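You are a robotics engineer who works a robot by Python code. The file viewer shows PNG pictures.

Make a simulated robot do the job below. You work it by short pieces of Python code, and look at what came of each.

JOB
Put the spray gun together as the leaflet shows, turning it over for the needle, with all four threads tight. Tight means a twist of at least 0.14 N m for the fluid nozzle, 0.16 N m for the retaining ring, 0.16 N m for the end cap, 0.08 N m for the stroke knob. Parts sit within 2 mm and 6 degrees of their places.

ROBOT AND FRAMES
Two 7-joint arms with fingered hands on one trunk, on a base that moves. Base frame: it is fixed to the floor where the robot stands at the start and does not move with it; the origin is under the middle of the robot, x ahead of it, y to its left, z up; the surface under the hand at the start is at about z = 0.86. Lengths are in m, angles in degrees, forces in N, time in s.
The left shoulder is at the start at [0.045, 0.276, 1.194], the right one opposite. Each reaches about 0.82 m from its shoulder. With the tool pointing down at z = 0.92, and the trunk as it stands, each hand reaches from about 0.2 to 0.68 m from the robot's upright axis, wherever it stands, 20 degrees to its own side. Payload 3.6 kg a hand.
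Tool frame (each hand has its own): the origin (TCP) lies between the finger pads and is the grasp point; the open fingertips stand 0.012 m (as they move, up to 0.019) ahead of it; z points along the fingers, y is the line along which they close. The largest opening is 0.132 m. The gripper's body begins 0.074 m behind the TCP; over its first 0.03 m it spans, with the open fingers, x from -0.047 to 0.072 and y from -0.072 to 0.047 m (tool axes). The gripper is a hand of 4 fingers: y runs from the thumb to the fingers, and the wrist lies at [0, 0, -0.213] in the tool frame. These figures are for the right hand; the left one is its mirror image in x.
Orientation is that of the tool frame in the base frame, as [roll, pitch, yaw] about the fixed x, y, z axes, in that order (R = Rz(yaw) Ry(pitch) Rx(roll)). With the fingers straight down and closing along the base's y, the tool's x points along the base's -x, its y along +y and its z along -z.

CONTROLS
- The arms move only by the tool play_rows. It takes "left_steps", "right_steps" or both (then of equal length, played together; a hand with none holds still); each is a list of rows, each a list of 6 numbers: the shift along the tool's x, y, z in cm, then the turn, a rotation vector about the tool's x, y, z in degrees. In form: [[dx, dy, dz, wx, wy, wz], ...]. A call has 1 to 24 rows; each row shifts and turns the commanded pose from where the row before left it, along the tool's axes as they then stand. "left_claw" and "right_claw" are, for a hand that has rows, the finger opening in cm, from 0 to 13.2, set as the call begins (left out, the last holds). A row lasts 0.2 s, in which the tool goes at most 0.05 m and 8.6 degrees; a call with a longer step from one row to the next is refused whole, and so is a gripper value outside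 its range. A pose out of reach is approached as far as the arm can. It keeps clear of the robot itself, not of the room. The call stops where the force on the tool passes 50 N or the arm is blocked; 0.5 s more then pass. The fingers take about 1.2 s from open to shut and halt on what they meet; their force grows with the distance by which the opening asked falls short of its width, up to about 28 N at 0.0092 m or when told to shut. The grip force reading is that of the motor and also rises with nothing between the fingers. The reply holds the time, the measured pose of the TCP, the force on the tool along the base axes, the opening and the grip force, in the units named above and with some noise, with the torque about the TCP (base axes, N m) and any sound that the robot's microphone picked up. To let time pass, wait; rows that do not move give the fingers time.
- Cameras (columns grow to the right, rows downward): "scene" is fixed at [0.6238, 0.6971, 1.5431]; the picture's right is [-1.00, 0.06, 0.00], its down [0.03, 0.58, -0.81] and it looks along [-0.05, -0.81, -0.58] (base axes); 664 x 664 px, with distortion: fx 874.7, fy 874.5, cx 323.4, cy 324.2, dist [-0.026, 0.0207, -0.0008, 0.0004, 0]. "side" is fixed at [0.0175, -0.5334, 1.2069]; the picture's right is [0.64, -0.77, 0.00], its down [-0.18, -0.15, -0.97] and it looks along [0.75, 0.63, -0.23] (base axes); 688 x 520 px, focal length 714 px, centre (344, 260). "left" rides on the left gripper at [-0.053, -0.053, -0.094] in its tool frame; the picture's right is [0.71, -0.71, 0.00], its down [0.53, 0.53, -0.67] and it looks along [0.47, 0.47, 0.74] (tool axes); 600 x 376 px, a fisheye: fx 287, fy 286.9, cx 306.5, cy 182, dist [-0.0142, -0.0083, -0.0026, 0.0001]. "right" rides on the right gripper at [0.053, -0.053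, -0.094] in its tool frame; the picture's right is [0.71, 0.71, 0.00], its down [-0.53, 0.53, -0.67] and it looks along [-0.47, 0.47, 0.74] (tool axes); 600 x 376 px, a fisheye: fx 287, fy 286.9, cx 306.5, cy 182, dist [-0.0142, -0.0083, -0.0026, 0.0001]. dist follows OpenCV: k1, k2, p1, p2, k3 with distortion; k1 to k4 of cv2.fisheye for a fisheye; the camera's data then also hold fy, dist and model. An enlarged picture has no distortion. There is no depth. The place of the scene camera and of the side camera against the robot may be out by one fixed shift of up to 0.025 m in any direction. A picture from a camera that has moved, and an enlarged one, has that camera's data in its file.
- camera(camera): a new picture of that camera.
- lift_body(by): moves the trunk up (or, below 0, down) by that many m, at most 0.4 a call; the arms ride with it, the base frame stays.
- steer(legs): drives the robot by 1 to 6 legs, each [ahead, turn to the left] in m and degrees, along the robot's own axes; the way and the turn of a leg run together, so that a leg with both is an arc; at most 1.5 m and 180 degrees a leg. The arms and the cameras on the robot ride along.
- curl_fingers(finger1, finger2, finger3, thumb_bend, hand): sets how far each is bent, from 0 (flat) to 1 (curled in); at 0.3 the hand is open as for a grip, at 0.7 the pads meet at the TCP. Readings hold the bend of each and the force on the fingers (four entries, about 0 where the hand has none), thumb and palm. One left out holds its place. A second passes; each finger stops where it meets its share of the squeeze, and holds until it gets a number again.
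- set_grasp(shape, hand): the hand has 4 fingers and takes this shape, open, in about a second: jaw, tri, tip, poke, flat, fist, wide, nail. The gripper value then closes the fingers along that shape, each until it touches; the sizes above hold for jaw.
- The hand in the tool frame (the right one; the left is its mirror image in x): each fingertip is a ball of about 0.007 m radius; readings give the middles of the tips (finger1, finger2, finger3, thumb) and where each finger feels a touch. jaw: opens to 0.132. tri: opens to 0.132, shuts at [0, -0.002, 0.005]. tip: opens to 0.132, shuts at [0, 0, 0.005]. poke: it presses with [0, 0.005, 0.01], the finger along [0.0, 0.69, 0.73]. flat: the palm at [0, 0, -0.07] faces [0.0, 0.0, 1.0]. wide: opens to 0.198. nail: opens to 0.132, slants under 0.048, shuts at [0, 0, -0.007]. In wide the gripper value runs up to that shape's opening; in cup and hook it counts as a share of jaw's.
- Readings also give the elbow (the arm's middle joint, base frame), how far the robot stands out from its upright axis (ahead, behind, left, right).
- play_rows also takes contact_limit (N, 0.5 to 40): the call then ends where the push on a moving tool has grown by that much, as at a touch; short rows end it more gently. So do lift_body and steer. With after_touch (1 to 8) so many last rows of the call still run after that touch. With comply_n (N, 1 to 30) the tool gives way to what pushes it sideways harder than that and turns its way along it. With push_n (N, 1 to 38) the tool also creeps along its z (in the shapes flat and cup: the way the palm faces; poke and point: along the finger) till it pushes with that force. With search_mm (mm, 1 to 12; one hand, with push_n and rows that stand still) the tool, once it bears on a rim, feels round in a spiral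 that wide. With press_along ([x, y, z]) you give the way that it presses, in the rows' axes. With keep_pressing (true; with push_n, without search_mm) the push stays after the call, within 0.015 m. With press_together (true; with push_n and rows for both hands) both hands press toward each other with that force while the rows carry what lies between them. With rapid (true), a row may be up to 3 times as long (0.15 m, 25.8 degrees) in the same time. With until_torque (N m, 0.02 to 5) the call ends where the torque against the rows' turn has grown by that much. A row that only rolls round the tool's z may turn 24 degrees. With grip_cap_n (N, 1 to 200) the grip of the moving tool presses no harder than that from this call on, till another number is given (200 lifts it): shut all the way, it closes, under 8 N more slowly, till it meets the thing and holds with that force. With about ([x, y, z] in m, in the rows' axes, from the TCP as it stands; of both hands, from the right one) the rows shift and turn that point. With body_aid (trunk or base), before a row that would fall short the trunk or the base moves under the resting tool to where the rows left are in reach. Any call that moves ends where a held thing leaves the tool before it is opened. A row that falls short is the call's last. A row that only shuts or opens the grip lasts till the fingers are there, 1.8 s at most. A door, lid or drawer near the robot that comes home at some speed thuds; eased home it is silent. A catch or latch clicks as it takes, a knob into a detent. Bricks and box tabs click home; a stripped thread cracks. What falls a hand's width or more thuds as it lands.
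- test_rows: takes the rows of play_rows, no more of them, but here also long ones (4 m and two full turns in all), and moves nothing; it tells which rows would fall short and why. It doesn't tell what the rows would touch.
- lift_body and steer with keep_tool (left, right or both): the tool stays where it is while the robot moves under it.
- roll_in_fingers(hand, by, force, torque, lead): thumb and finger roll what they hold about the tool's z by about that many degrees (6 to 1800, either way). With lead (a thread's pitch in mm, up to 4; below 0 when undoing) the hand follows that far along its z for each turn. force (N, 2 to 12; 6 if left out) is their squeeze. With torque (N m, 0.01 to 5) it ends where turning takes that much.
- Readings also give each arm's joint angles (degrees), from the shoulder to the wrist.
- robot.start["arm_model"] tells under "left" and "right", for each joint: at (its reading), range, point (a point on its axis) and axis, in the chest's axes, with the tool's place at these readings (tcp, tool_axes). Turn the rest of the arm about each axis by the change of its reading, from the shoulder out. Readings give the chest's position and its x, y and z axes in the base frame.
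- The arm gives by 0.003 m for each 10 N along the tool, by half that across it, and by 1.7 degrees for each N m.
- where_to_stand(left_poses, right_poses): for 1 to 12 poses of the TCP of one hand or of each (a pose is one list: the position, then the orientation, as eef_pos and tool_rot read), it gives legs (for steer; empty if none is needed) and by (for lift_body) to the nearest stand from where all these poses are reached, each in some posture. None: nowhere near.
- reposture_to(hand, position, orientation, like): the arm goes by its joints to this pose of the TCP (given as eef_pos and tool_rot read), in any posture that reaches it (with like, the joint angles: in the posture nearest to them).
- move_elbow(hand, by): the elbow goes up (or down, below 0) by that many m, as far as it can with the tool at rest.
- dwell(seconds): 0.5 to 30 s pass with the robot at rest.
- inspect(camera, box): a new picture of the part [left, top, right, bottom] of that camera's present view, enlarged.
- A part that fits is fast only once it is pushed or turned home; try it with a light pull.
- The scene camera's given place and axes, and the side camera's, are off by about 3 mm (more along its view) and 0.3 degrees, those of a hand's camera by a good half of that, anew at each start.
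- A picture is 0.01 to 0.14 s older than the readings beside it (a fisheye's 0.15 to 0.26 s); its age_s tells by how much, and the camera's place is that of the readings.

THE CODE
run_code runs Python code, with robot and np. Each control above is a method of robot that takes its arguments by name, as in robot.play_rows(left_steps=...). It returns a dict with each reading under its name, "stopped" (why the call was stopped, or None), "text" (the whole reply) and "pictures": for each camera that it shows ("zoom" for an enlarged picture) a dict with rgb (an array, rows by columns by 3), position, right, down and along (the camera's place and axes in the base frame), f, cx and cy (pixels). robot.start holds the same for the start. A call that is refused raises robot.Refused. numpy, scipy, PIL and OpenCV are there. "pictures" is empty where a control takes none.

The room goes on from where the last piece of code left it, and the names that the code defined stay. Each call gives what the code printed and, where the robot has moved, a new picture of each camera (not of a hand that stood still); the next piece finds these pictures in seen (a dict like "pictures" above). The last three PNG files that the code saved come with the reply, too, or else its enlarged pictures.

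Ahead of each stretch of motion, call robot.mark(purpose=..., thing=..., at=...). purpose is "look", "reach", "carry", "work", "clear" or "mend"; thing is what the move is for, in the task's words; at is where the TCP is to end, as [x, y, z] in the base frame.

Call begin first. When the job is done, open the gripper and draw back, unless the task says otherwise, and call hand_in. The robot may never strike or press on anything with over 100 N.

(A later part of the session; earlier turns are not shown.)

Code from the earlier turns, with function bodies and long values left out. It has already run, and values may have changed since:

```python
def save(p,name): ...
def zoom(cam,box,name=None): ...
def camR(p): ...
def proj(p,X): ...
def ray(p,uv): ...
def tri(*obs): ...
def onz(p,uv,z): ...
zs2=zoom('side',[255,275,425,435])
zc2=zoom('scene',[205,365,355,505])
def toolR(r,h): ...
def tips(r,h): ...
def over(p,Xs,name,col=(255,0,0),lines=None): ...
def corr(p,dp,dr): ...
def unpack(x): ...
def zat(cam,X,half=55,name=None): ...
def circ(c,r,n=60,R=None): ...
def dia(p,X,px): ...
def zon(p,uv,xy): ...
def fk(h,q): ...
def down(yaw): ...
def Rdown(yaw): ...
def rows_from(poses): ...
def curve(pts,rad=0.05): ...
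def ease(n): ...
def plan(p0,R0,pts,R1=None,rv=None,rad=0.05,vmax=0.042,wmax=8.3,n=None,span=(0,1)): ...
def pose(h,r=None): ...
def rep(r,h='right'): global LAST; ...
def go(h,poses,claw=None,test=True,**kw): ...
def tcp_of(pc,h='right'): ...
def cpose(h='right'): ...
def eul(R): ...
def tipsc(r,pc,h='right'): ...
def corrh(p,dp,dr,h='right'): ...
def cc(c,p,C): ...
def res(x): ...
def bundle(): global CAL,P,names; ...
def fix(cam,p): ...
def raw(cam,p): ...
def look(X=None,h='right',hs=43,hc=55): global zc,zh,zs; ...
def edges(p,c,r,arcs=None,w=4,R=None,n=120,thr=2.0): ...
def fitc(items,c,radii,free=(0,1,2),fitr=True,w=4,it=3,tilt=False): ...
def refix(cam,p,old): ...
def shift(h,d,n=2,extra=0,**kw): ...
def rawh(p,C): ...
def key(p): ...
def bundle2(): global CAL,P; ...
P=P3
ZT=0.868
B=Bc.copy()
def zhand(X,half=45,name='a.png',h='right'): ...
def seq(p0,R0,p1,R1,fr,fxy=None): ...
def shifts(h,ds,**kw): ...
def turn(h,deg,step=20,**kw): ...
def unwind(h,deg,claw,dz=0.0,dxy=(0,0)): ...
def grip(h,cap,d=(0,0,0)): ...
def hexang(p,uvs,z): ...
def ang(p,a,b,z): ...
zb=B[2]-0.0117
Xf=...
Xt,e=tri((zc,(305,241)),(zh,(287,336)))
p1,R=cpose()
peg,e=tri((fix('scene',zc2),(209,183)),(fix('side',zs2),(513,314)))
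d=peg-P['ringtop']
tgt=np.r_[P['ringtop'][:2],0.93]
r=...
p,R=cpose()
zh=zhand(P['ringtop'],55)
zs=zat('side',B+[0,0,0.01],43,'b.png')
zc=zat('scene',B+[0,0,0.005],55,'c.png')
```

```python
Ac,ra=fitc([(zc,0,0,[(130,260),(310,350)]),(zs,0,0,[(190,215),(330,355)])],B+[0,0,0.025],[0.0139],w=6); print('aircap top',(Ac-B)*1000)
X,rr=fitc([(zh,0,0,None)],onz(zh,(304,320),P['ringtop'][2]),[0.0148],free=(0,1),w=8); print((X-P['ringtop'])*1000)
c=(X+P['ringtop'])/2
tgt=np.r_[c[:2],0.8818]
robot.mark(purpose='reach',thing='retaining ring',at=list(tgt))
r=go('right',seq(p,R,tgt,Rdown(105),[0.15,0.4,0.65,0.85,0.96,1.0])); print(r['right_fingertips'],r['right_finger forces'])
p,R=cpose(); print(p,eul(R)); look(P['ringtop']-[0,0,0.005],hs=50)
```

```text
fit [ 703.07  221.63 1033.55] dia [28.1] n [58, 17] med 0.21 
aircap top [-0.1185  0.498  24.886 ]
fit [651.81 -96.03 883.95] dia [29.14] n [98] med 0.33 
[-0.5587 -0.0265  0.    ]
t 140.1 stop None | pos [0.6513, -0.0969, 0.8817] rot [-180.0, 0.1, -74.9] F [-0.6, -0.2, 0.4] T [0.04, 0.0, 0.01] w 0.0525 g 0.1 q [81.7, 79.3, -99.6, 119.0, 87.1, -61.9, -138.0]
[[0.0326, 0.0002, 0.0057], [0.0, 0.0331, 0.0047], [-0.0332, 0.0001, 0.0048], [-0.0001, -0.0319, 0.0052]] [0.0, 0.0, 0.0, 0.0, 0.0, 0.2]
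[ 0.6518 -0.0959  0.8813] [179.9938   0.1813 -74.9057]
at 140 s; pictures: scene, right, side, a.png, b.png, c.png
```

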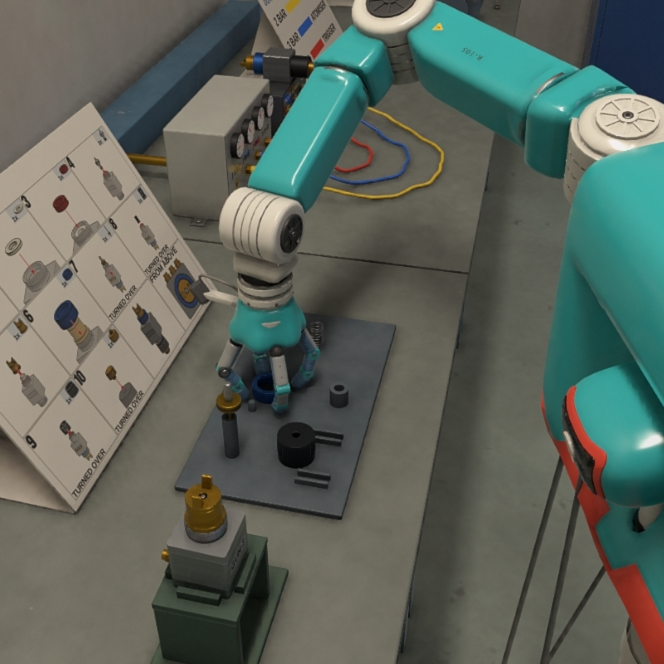

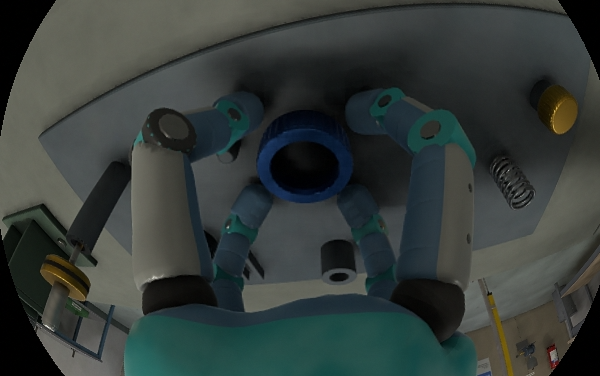

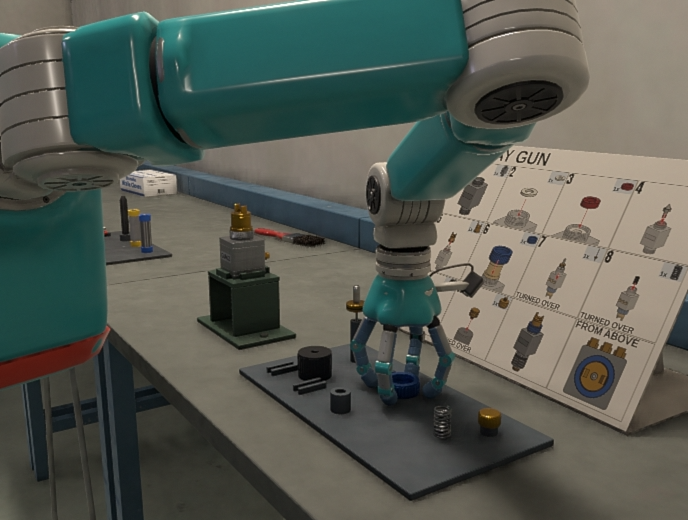

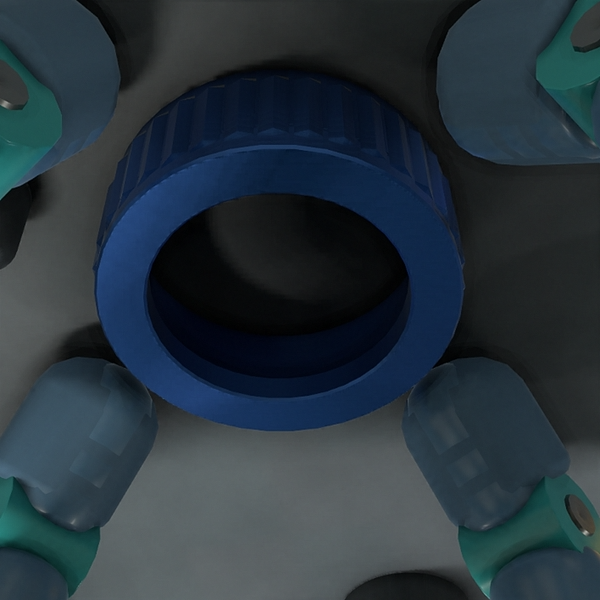

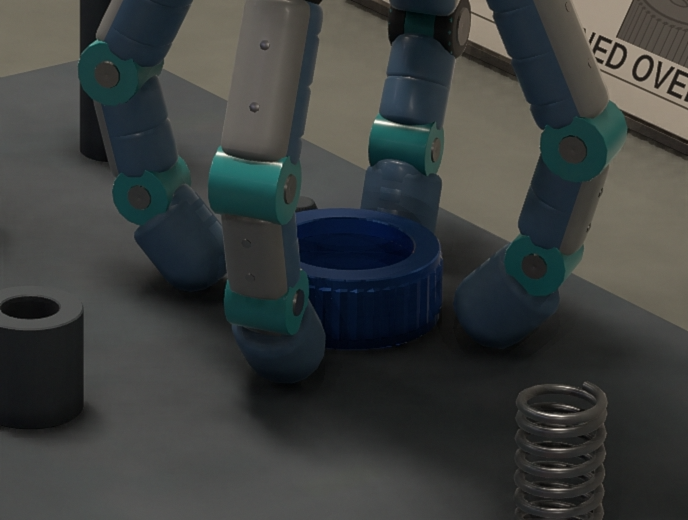

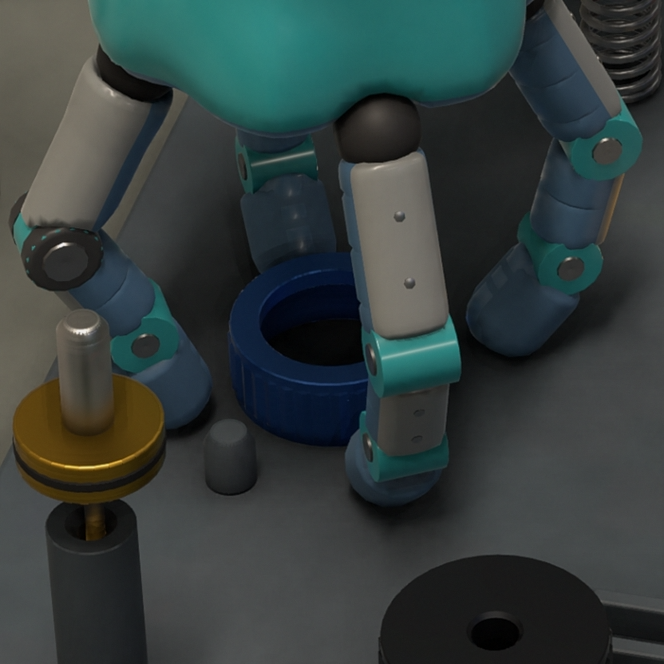

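```python
r=grip('right',10,(0,0,-0.0006))
p,R=cpose(); print(p,eul(R)); dzr=p[2]-ZT
R1=Rdown(153); tgt=np.r_[B[0]-0.0012,B[1]-0.0003,B[2]+0.040+dzr]
robot.mark(purpose='carry',thing='retaining ring',at=list(tgt))
r=go('right',plan(p,R,[[p[0],p[1],1.02],[0.675,0.08,1.095],[tgt[0],tgt[1],1.10],tgt],R1=R1,rad=0.045,vmax=0.038,span=(0.15,0.9)))
print(r['right_fingertips'],r['right_finger forces']); p,R=cpose(); print(p,eul(R))
look(B+[0,0,0.035])
```

```text
t 141.4 stop None | pos [0.6506, -0.0963, 0.8817] rot [-180.0, 0.2, -74.9] F [0.3, 0.7, 0.7] T [-0.01, -0.02, 0.04] w 0.0352 g 7.4 q [81.8, 79.4, -99.6, 119.0, 87.2, -62.0, -138.0]
   ff [4.2, 5.0, 3.5, 0.0, 5.2, 0.0] [[0.0254, -0.0007, 0.0047], [-0.0001, 0.0255, 0.0056], [-0.0237, 0.0002, 0.005], [-0.0001, -0.0231, 0.0047]]
[ 0.6527 -0.0963  0.8826] [-179.9305    0.1245  -74.9231]
t 144.9 stop None | pos [0.7011, 0.2213, 1.0605] rot [-180.0, -0.2, -27.4] F [-0.7, -0.3, -0.1] T [0.0, 0.01, -0.03] w 0.0353 g 6.4 q [106.6, 32.1, -83.1, 87.4, 108.7, -84.7, -165.5]
[[0.0254, -0.0007, 0.0047], [0.0, 0.025, 0.005], [-0.0237, 0.0002, 0.005], [-0.0001, -0.0231, 0.0047]] [5.9, 6.3, 5.1, 0.0, 6.2, 0.1]
[0.7029 0.2214 1.0623] [179.8505  -0.1707 -27.4856]
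at 145 s; pictures: scene, right, side, a.png, b.png, c.png
```

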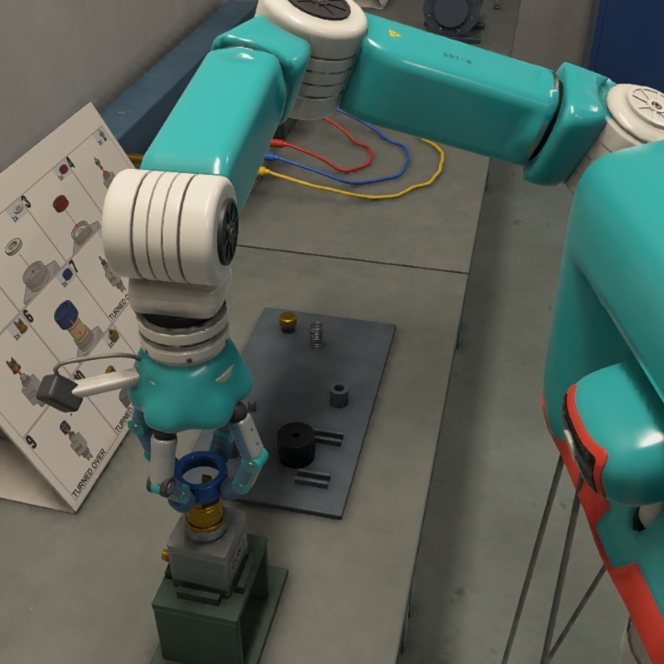

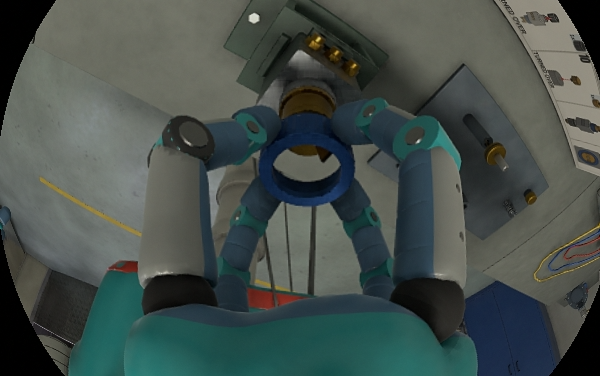

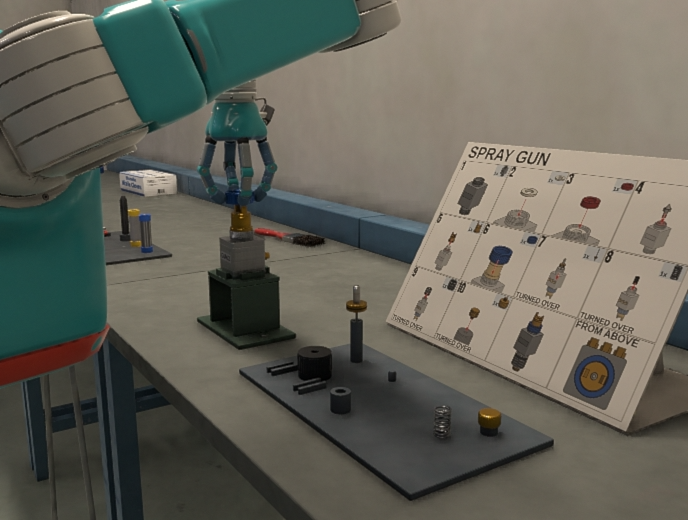

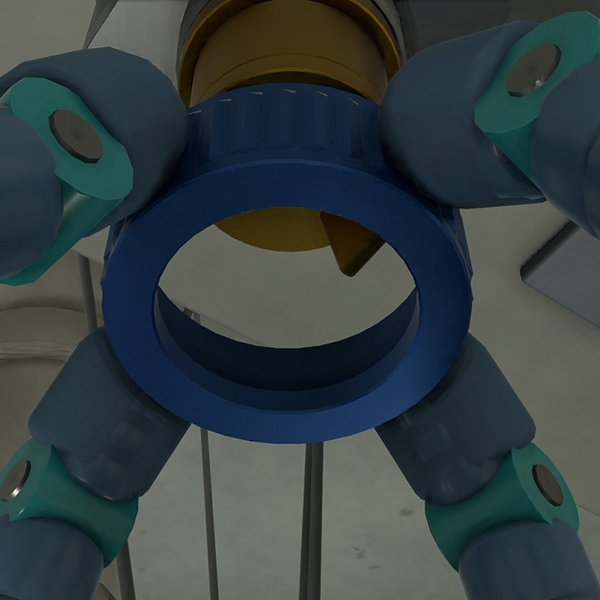

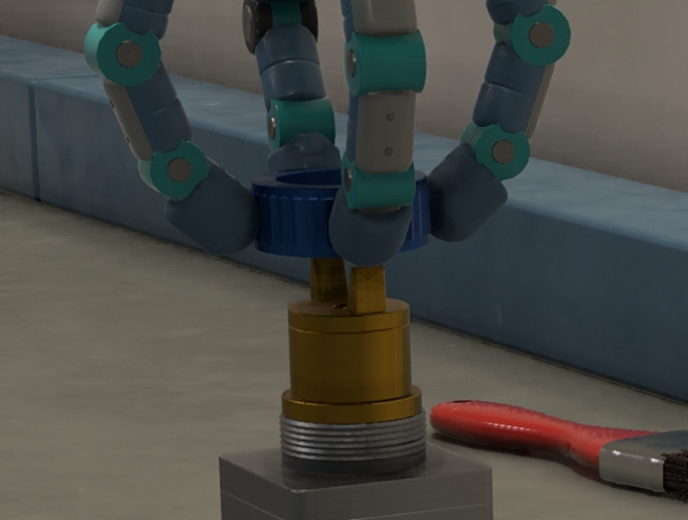

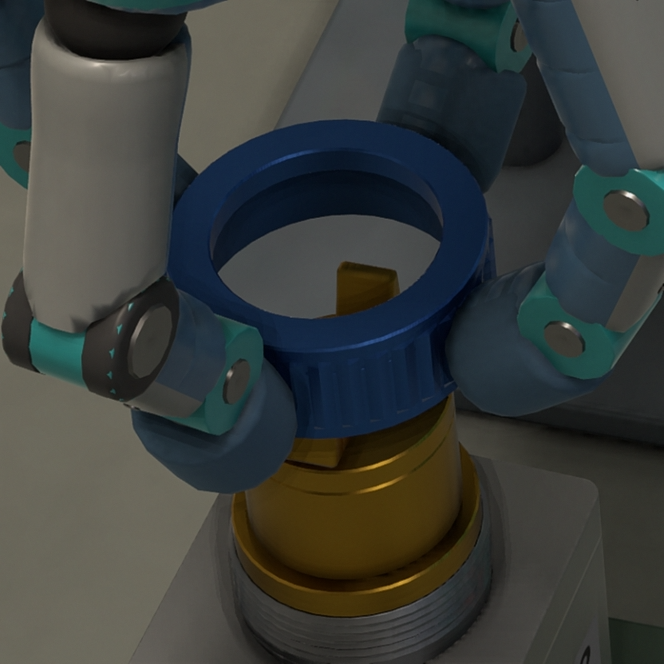

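```python
X0,e=tri((zc,(326,235)),(zs,(340,181))); print((X0-B)*1000,e)
Xr,rr=fitc([(zc,0,0,[(20,170)]),(zc,0,0,[(200,340)]),(zs,1,-0.016,[(100,160)]),(zs,2,-0.008,[(170,190),(350,10)]),(zc,1,-0.016,[(60,95)])],X0,[0.0147,0.0202,0.0205],w=4,tilt=False); print((Xr-B)*1000,R.T@(Xr-p))
over(zs,[Xr],'b.png',lines=[circ(Xr,0.0202),circ(Xr-[0,0,0.016],0.0202)]); over(zc,[Xr],'c.png',lines=[circ(Xr,rr[0]),circ(Xr,0.0202),circ(Xr-[0,0,0.016],0.0202)])
```

```text
[-0.3434  1.3478 54.1089] [0.04, 0.04]
fit [ 702.74  222.66 1063.3 ] dia [29.25 39.31 41.42] n [44, 40, 3, 34, 9] med 0.34 
[-0.4503  1.5289 54.6326] [-0.0007 -0.001  -0.001 ]
at 145 s; pictures: b.png, c.png
```

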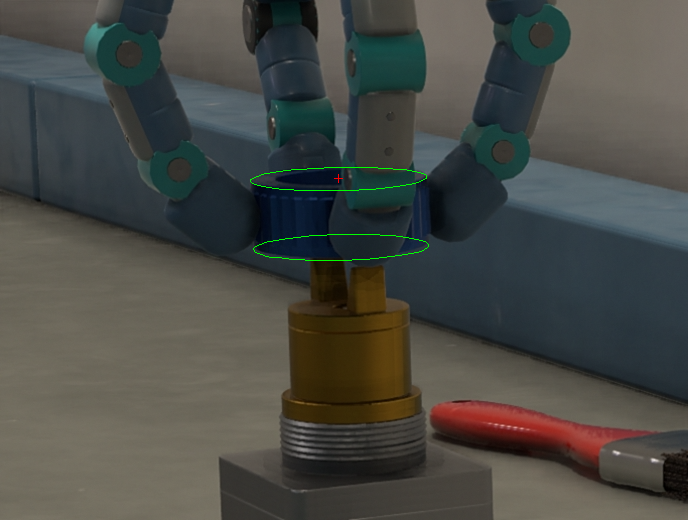

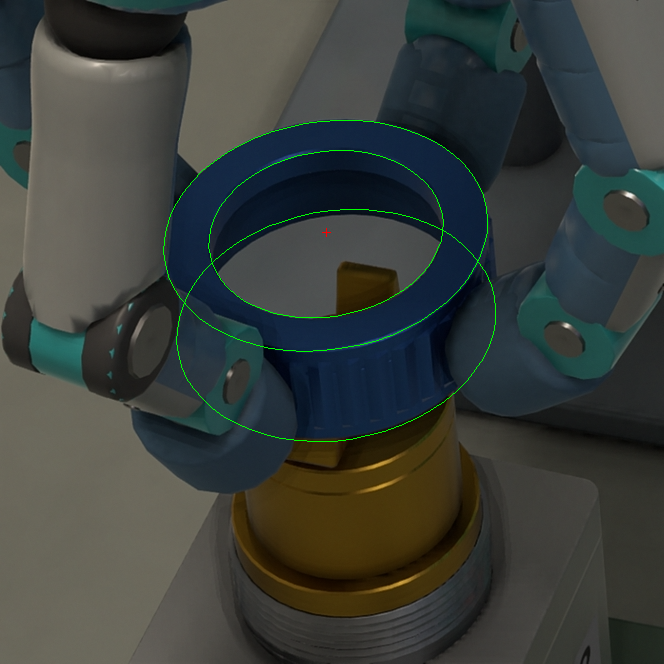

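```python
robot.mark(purpose='carry',thing='retaining ring',at=list(p+[0.0003,-0.0011,-0.044]))
r=shifts('right',[[0.00035,-0.0011,-0.004]]+[[0,0,-0.005]]*9,contact_limit=3)
print(r['right_finger forces']); p1,R=cpose(); print(p1,(p1-p)*1000)
look(B+[0,0,0.012])
```

```text
t 147.5 stop stopped in row 10 (right hand): the force on the tool changed by as much as was asked; the commanded pose now lies on the row's line, as far along as the tool got | pos [0.7018, 0.2202, 1.0203] rot [179.9, -0.2, -27.0] F [1.2, 0.7, 1.0] T [0.01, -0.04, -0.03] w 0.0352 g 8.2 q [103.2, 31.2, -85.5, 89.0, 105.4, -80.9, -164.8]
[7.0, 6.5, 6.7, 0.0, 8.3, 0.0]
[0.703  0.2213 1.0219] [  0.0567  -0.089  -40.3734]
at 147 s; pictures: scene, right, side, a.png, b.png, c.png
```

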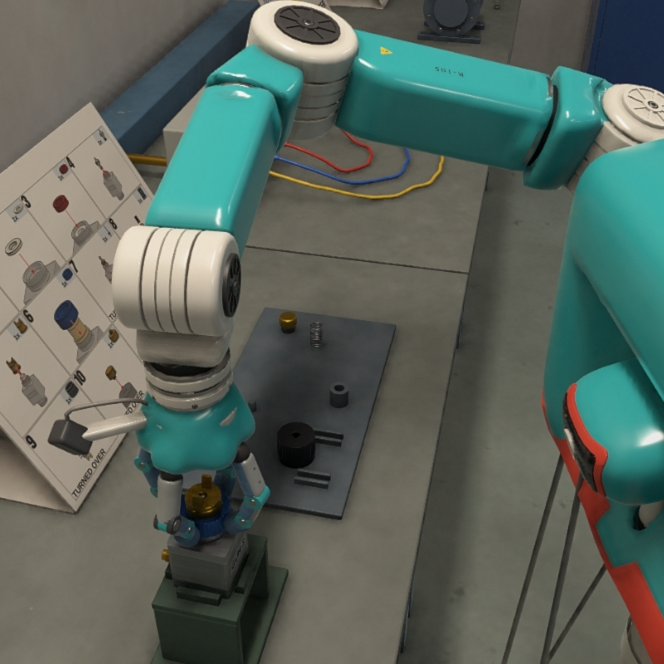

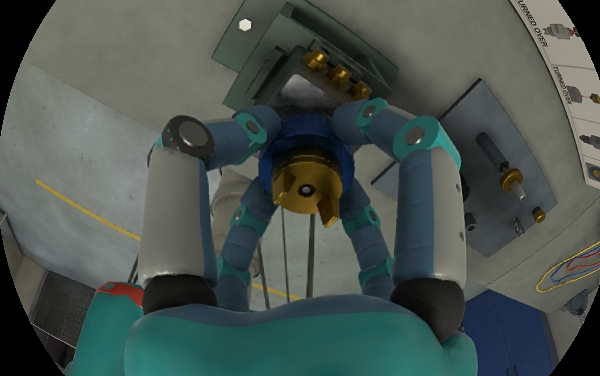

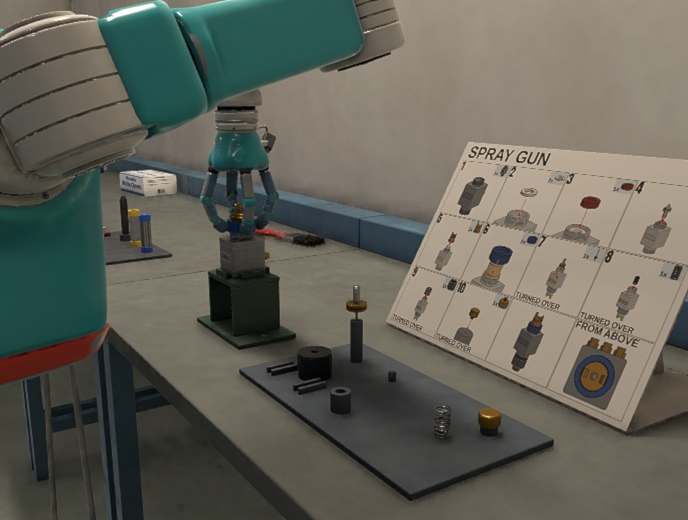

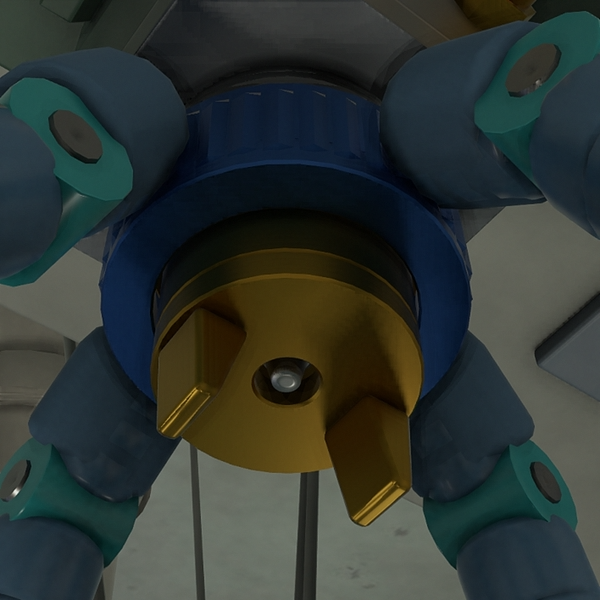

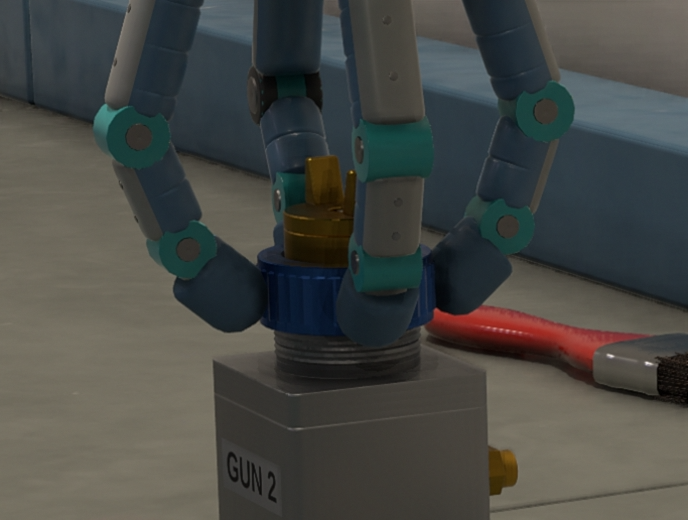

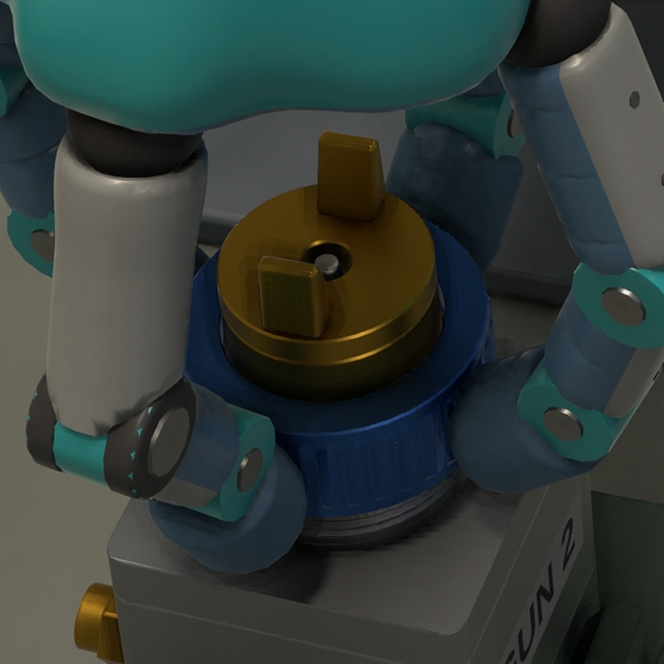

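```python
robot.mark(purpose='work',thing='retaining ring',at=list(p1-[0,0,0.004]))
r=turn('right',180,18,push_n=3,until_torque=0.15)
print(r['right_fingertips'],r['right_finger forces']); p2,R=cpose(); print(p2,(p2-p1)*1000)
look(B+[0,0,0.012])
```

```text
t 149.9 stop None | pos [0.7016, 0.2186, 1.0204] rot [-179.6, 0.0, 152.6] F [0.1, -1.4, 2.8] T [0.0, -0.06, 0.01] w 0.035 g 10.4 q [109.5, 31.0, -94.4, 88.6, 112.6, -74.4, 12.8]
[[0.0236, -0.0003, 0.0051], [0.0, 0.025, 0.005], [-0.0237, 0.0002, 0.005], [-0.0001, -0.0231, 0.0047]] [8.8, 9.1, 8.8, 0.0, 9.8, 0.0]
[0.7033 0.2202 1.0193] [ 0.3182 -1.1391 -2.6546]
at 150 s; pictures: scene, right, side, a.png, b.png, c.png
```

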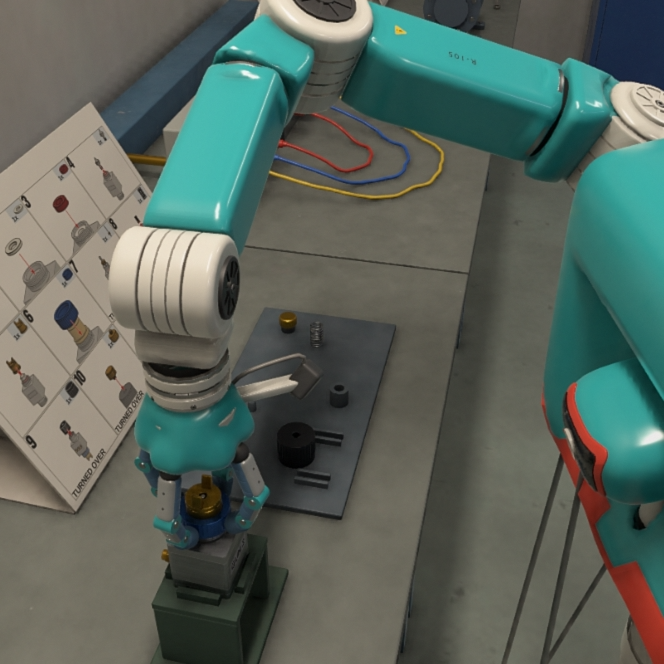

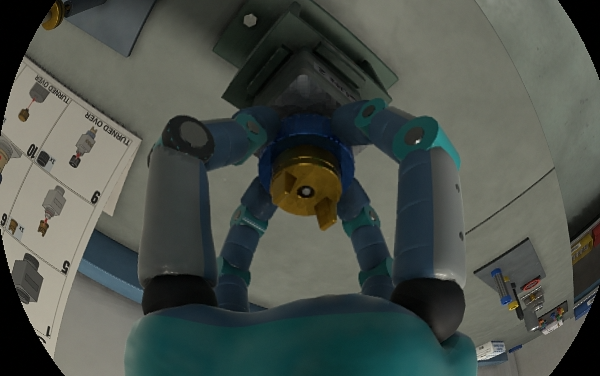

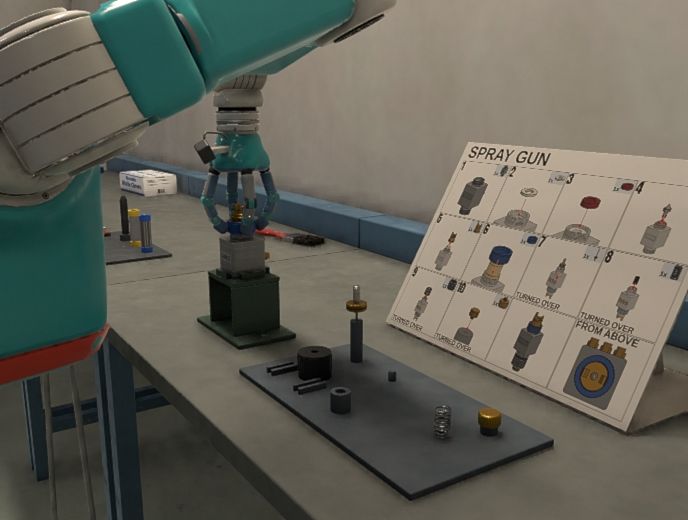

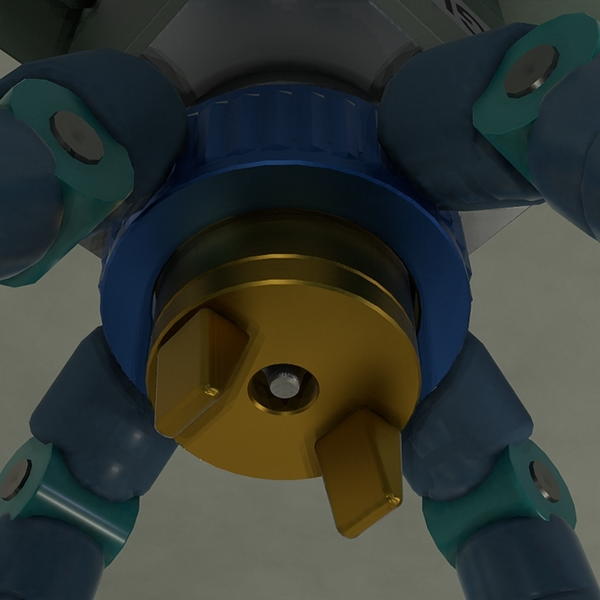

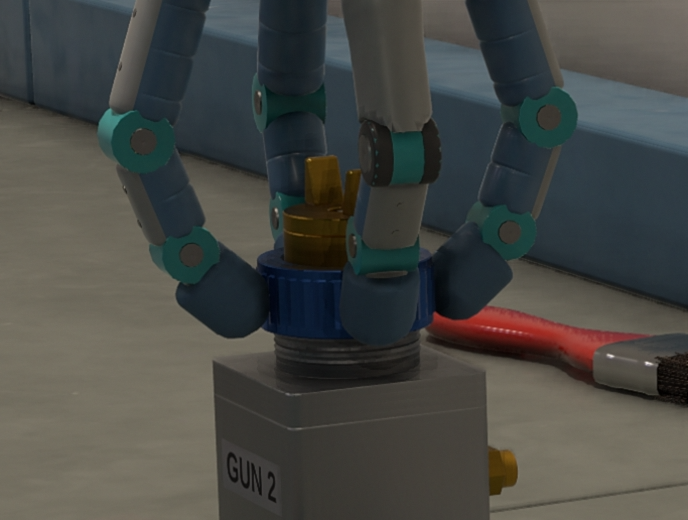

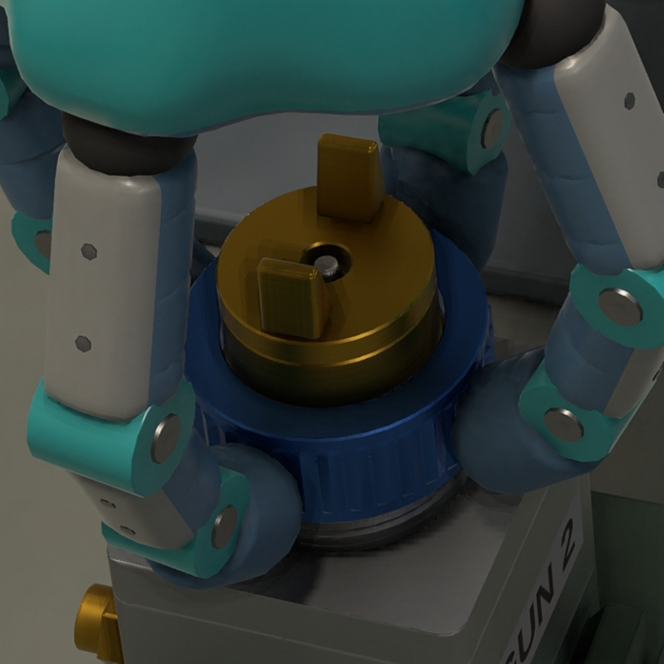

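```python
def ringz(z0):
    zc_=zat('scene',B+[0,0,0.012],55,'c.png'); zs_=zat('side',B+[0,0,0.012],43,'b.png')
    best=None
    X,_=fitc([(zc_,0,0,[(40,140)])],[B[0],B[1],B[2]+z0],[0.0145],free=(2,),fitr=False,w=8)
    print('ring top',round((X[2]-B[2])*1000,2)); return X[2]-B[2],zc_,zs_
z0,_,_=ringz(0.0133)
r=turn('right',150,22,push_n=3,until_torque=0.15)
r=unwind('right',330,5.0,dz=0.001)
z0,_,_=ringz(z0-0.0006)
r=grip('right',10)
r=turn('right',330,22,push_n=3,until_torque=0.12)
z0,zc,zs=ringz(z0-0.0014)
```

```text
fit [ 703.19  221.13 1022.34] dia [29.] n [27] med 0.01 
ring top 13.67
t 151.9 stop None | pos [0.7017, 0.2198, 1.0187] rot [179.8, 0.1, 2.5] F [-0.6, 1.9, 1.6] T [-0.01, -0.01, 0.0] w 0.0358 g 10.5 q [119.9, 28.9, -108.9, 88.9, 125.2, -63.6, 157.2]
t 156.5 stop None | pos [0.7017, 0.2197, 1.0189] rot [179.6, -0.1, -27.3] F [0.2, 0.4, -0.5] T [0.0, -0.01, -0.01] w 0.05 g 0.1 q [96.3, 29.9, -77.1, 88.8, 98.5, -87.6, -163.1]
fit [ 703.19  221.13 1021.72] dia [29.] n [27] med 0.24 
ring top 13.05
t 157.6 stop None | pos [0.7018, 0.2196, 1.019] rot [179.6, -0.1, -27.4] F [0.3, 1.1, -0.9] T [0.03, 0.01, 0.05] w 0.0362 g 8.2 q [96.3, 29.9, -77.1, 88.9, 98.5, -87.6, -163.0]
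   ff [4.3, 5.0, 4.9, 0.0, 5.1, 0.0] [[0.0247, -0.0002, 0.0051], [-0.0002, 0.0253, 0.0048], [-0.0236, -0.0003, 0.0049], [-0.0001, -0.0249, 0.0056]]
t 161.4 stop None | pos [0.701, 0.2192, 1.0172] rot [179.8, 0.0, 2.6] F [-1.5, -1.0, 3.8] T [0.01, 0.02, 0.07] w 0.0354 g 9.4 q [102.2, 30.9, -85.6, 89.0, 104.6, -80.5, 165.6]
fit [ 703.19  221.13 1020.37] dia [29.] n [5] med 0.07 
ring top 11.7
at 161 s; pictures: scene, right, side, c.png, b.png
```

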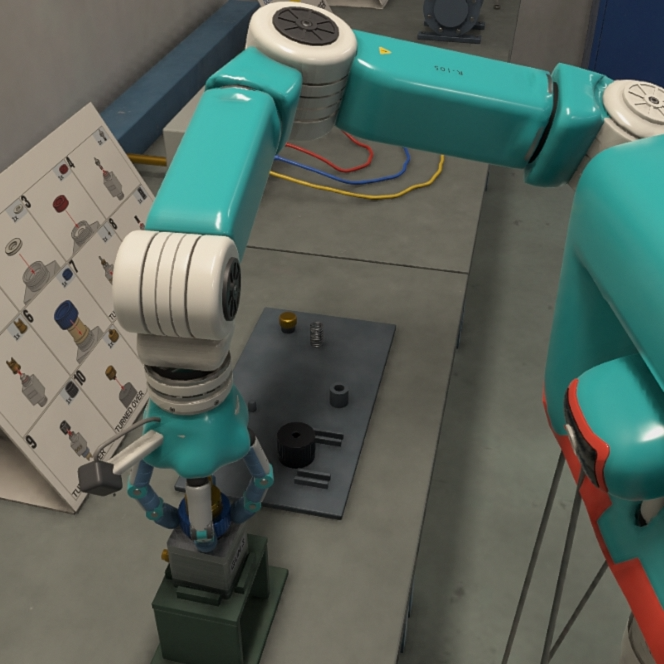

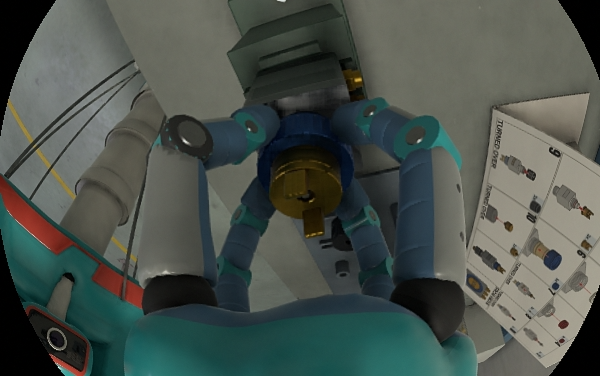

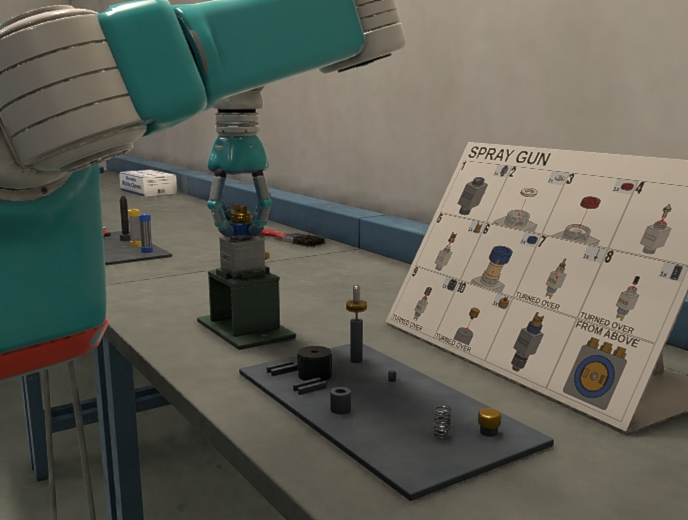

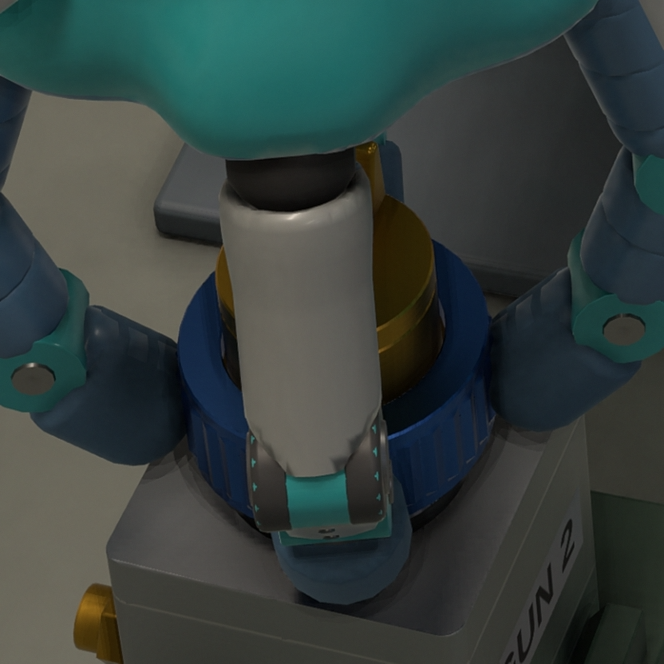

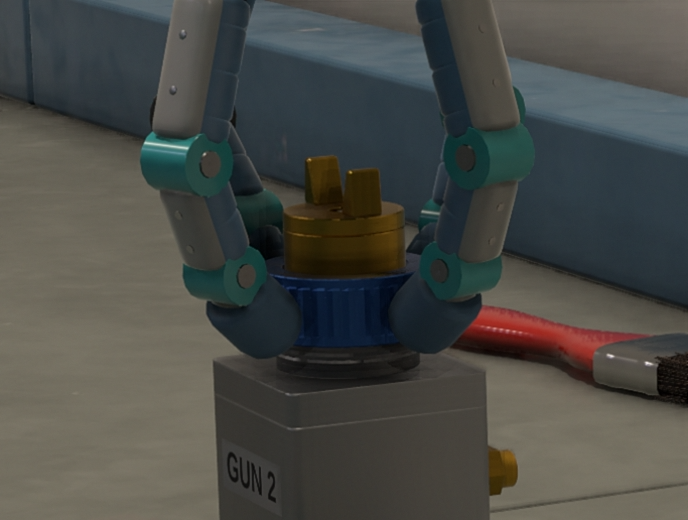

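```python
for i in range(2):
    r=unwind('right',330,5.0,dz=0.0008)
    z0,_,_=ringz(z0)
    r=grip('right',10)
    r=turn('right',330,22,push_n=3,until_torque=0.12)
    z0-=0.00137
    if r['stopped']: break
z0,zc,zs=ringz(z0)
```

```text
t 166.0 stop None | pos [0.7009, 0.2194, 1.0171] rot [179.8, -0.1, -27.0] F [-0.1, 0.8, -0.1] T [-0.02, 0.0, 0.01] w 0.0494 g 0.0 q [92.7, 28.9, -71.7, 88.8, 94.7, -92.1, -162.8]
fit [ 703.19  221.13 1020.34] dia [29.] n [27] med 0.21 
ring top 11.67
t 167.1 stop None | pos [0.701, 0.2193, 1.0171] rot [179.7, -0.2, -27.3] F [-0.3, 0.0, -0.2] T [-0.01, 0.0, -0.06] w 0.0351 g 10.0 q [92.8, 28.9, -71.7, 88.8, 94.7, -92.1, -162.6]
   ff [6.7, 6.9, 7.4, 0.0, 6.7, 0.0] [[0.0245, -0.0003, 0.0048], [-0.0002, 0.0239, 0.0052], [-0.0237, 0.0, 0.0049], [0.0004, -0.0251, 0.0048]]
t 171.0 stop None | pos [0.7008, 0.2198, 1.014] rot [179.7, 0.0, 2.4] F [0.5, -1.0, 3.5] T [0.01, 0.02, 0.02] w 0.0367 g 10.2 q [92.8, 29.0, -72.3, 88.8, 94.9, -91.5, 167.5]
t 175.5 stop None | pos [0.7016, 0.2196, 1.015] rot [179.9, -0.2, -26.9] F [0.4, 1.0, 0.6] T [0.01, 0.02, -0.01] w 0.0501 g 0.0 q [90.5, 28.0, -68.1, 88.8, 92.1, -95.0, -162.8]
fit [ 703.19  221.13 1019.15] dia [29.] n [27] med 0.27 
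ring top 10.48
t 176.6 stop None | pos [0.7026, 0.2177, 1.0147] rot [179.8, -0.2, -27.2] F [0.3, 1.0, 0.0] T [0.01, -0.03, 0.0] w 0.0358 g 9.9 q [90.4, 28.1, -68.1, 88.9, 92.1, -95.1, -162.4]
   ff [6.2, 5.4, 6.4, 0.0, 6.4, 0.0] [[0.0238, 0.0002, 0.005], [-0.0002, 0.0239, 0.0056], [-0.0241, -0.0005, 0.0051], [-0.0005, -0.0244, 0.0048]]
t 180.4 stop None | pos [0.7034, 0.2209, 1.0122] rot [179.8, 0.1, 2.5] F [0.9, -1.0, 2.5] T [-0.02, -0.01, 0.04] w 0.036 g 10.0 q [86.9, 26.4, -63.4, 88.6, 88.3, -99.1, 167.7]
fit [ 703.19  221.13 1017.94] dia [29.] n [5] med 0.12 
ring top 9.28
at 180 s; pictures: scene, right, side, c.png, b.png
```

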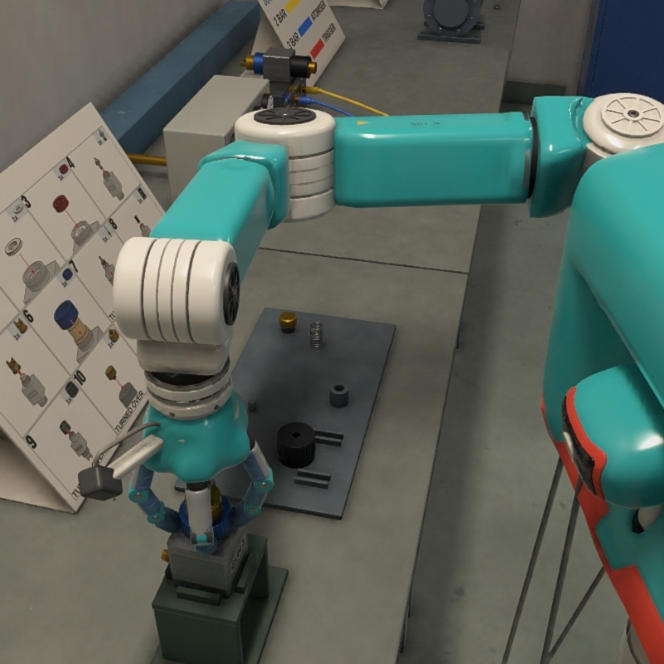

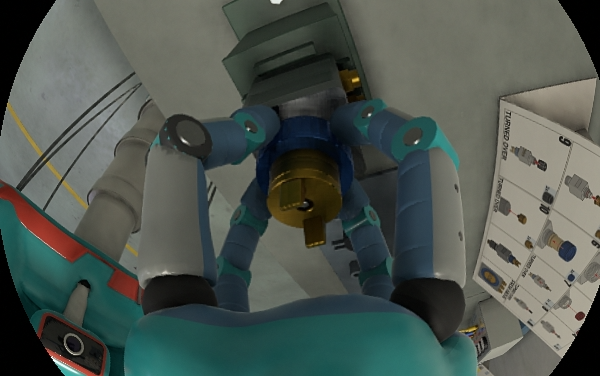

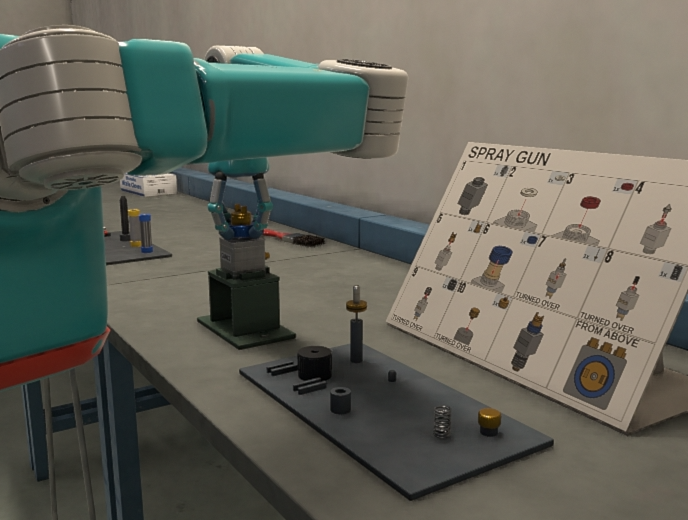

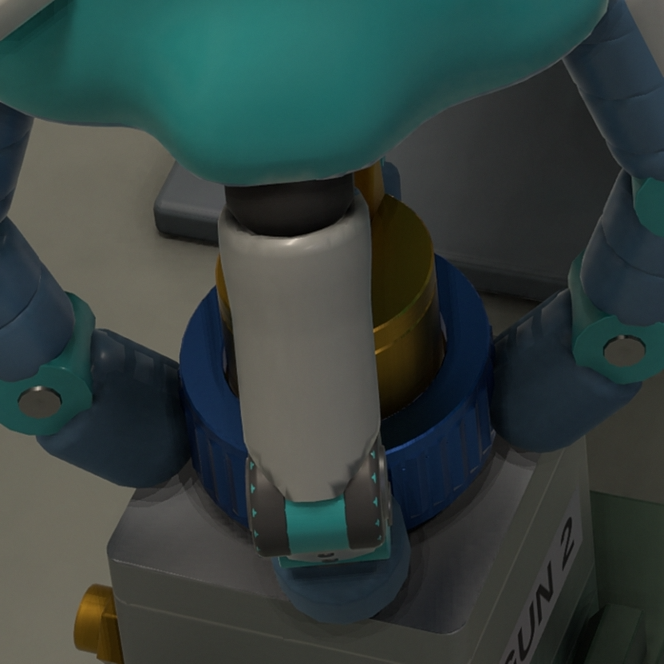

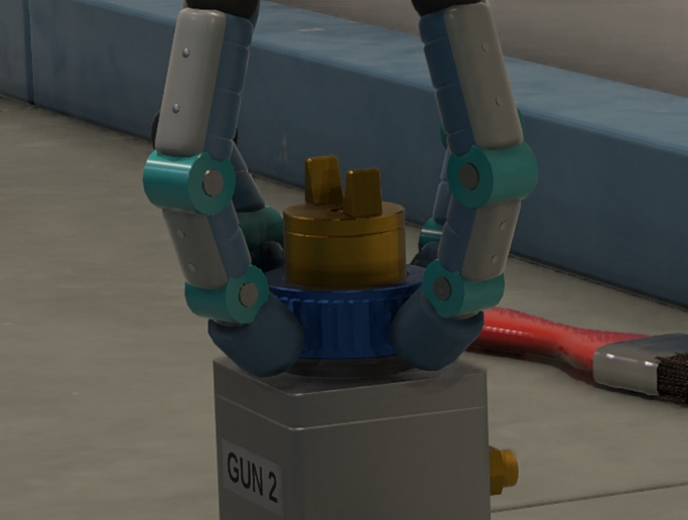

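```python
r=unwind('right',330,5.0,dz=0.003)
z0,_,_=ringz(z0)
r=grip('right',10)
r=turn('right',330,16,push_n=2.5,until_torque=0.10)
z0,zc,zs=ringz(z0-0.0013)
```

```text
t 184.9 stop None | pos [0.7015, 0.2192, 1.0148] rot [179.7, -0.2, -27.0] F [0.7, 0.7, 0.3] T [0.0, -0.02, -0.03] w 0.0498 g 0.2 q [87.1, 26.7, -64.7, 88.9, 88.5, -98.0, -162.6]
fit [ 703.19  221.13 1017.78] dia [29.] n [28] med 0.23 
ring top 9.11
t 186.0 stop None | pos [0.7016, 0.2193, 1.0143] rot [179.7, -0.3, -27.2] F [0.6, 0.2, 0.5] T [0.03, 0.02, 0.04] w 0.0374 g 7.1 q [87.1, 26.7, -64.7, 88.9, 88.5, -97.9, -162.3]
   ff [6.4, 5.4, 6.5, 0.0, 6.6, 0.1] [[0.0243, 0.0006, 0.0049], [0.0, 0.0235, 0.0041], [-0.0241, 0.0006, 0.0048], [-0.0004, -0.0256, 0.0056]]
t 188.3 stop stopped in row 9 (right hand): the torque grew by the amount asked; the commanded pose is now the measured one | pos [0.7024, 0.2195, 1.0128] rot [-179.7, 0.0, -141.3] F [1.3, -0.3, 3.0] T [0.0, 0.01, -0.1] w 0.0368 g 9.5 q [84.7, 25.4, -61.5, 88.8, 85.7, -100.6, -48.6]
fit [ 703.19  221.13 1017.11] dia [29.] n [28] med 0.21 
ring top 8.44
at 188 s; pictures: scene, right, side, c.png, b.png
```

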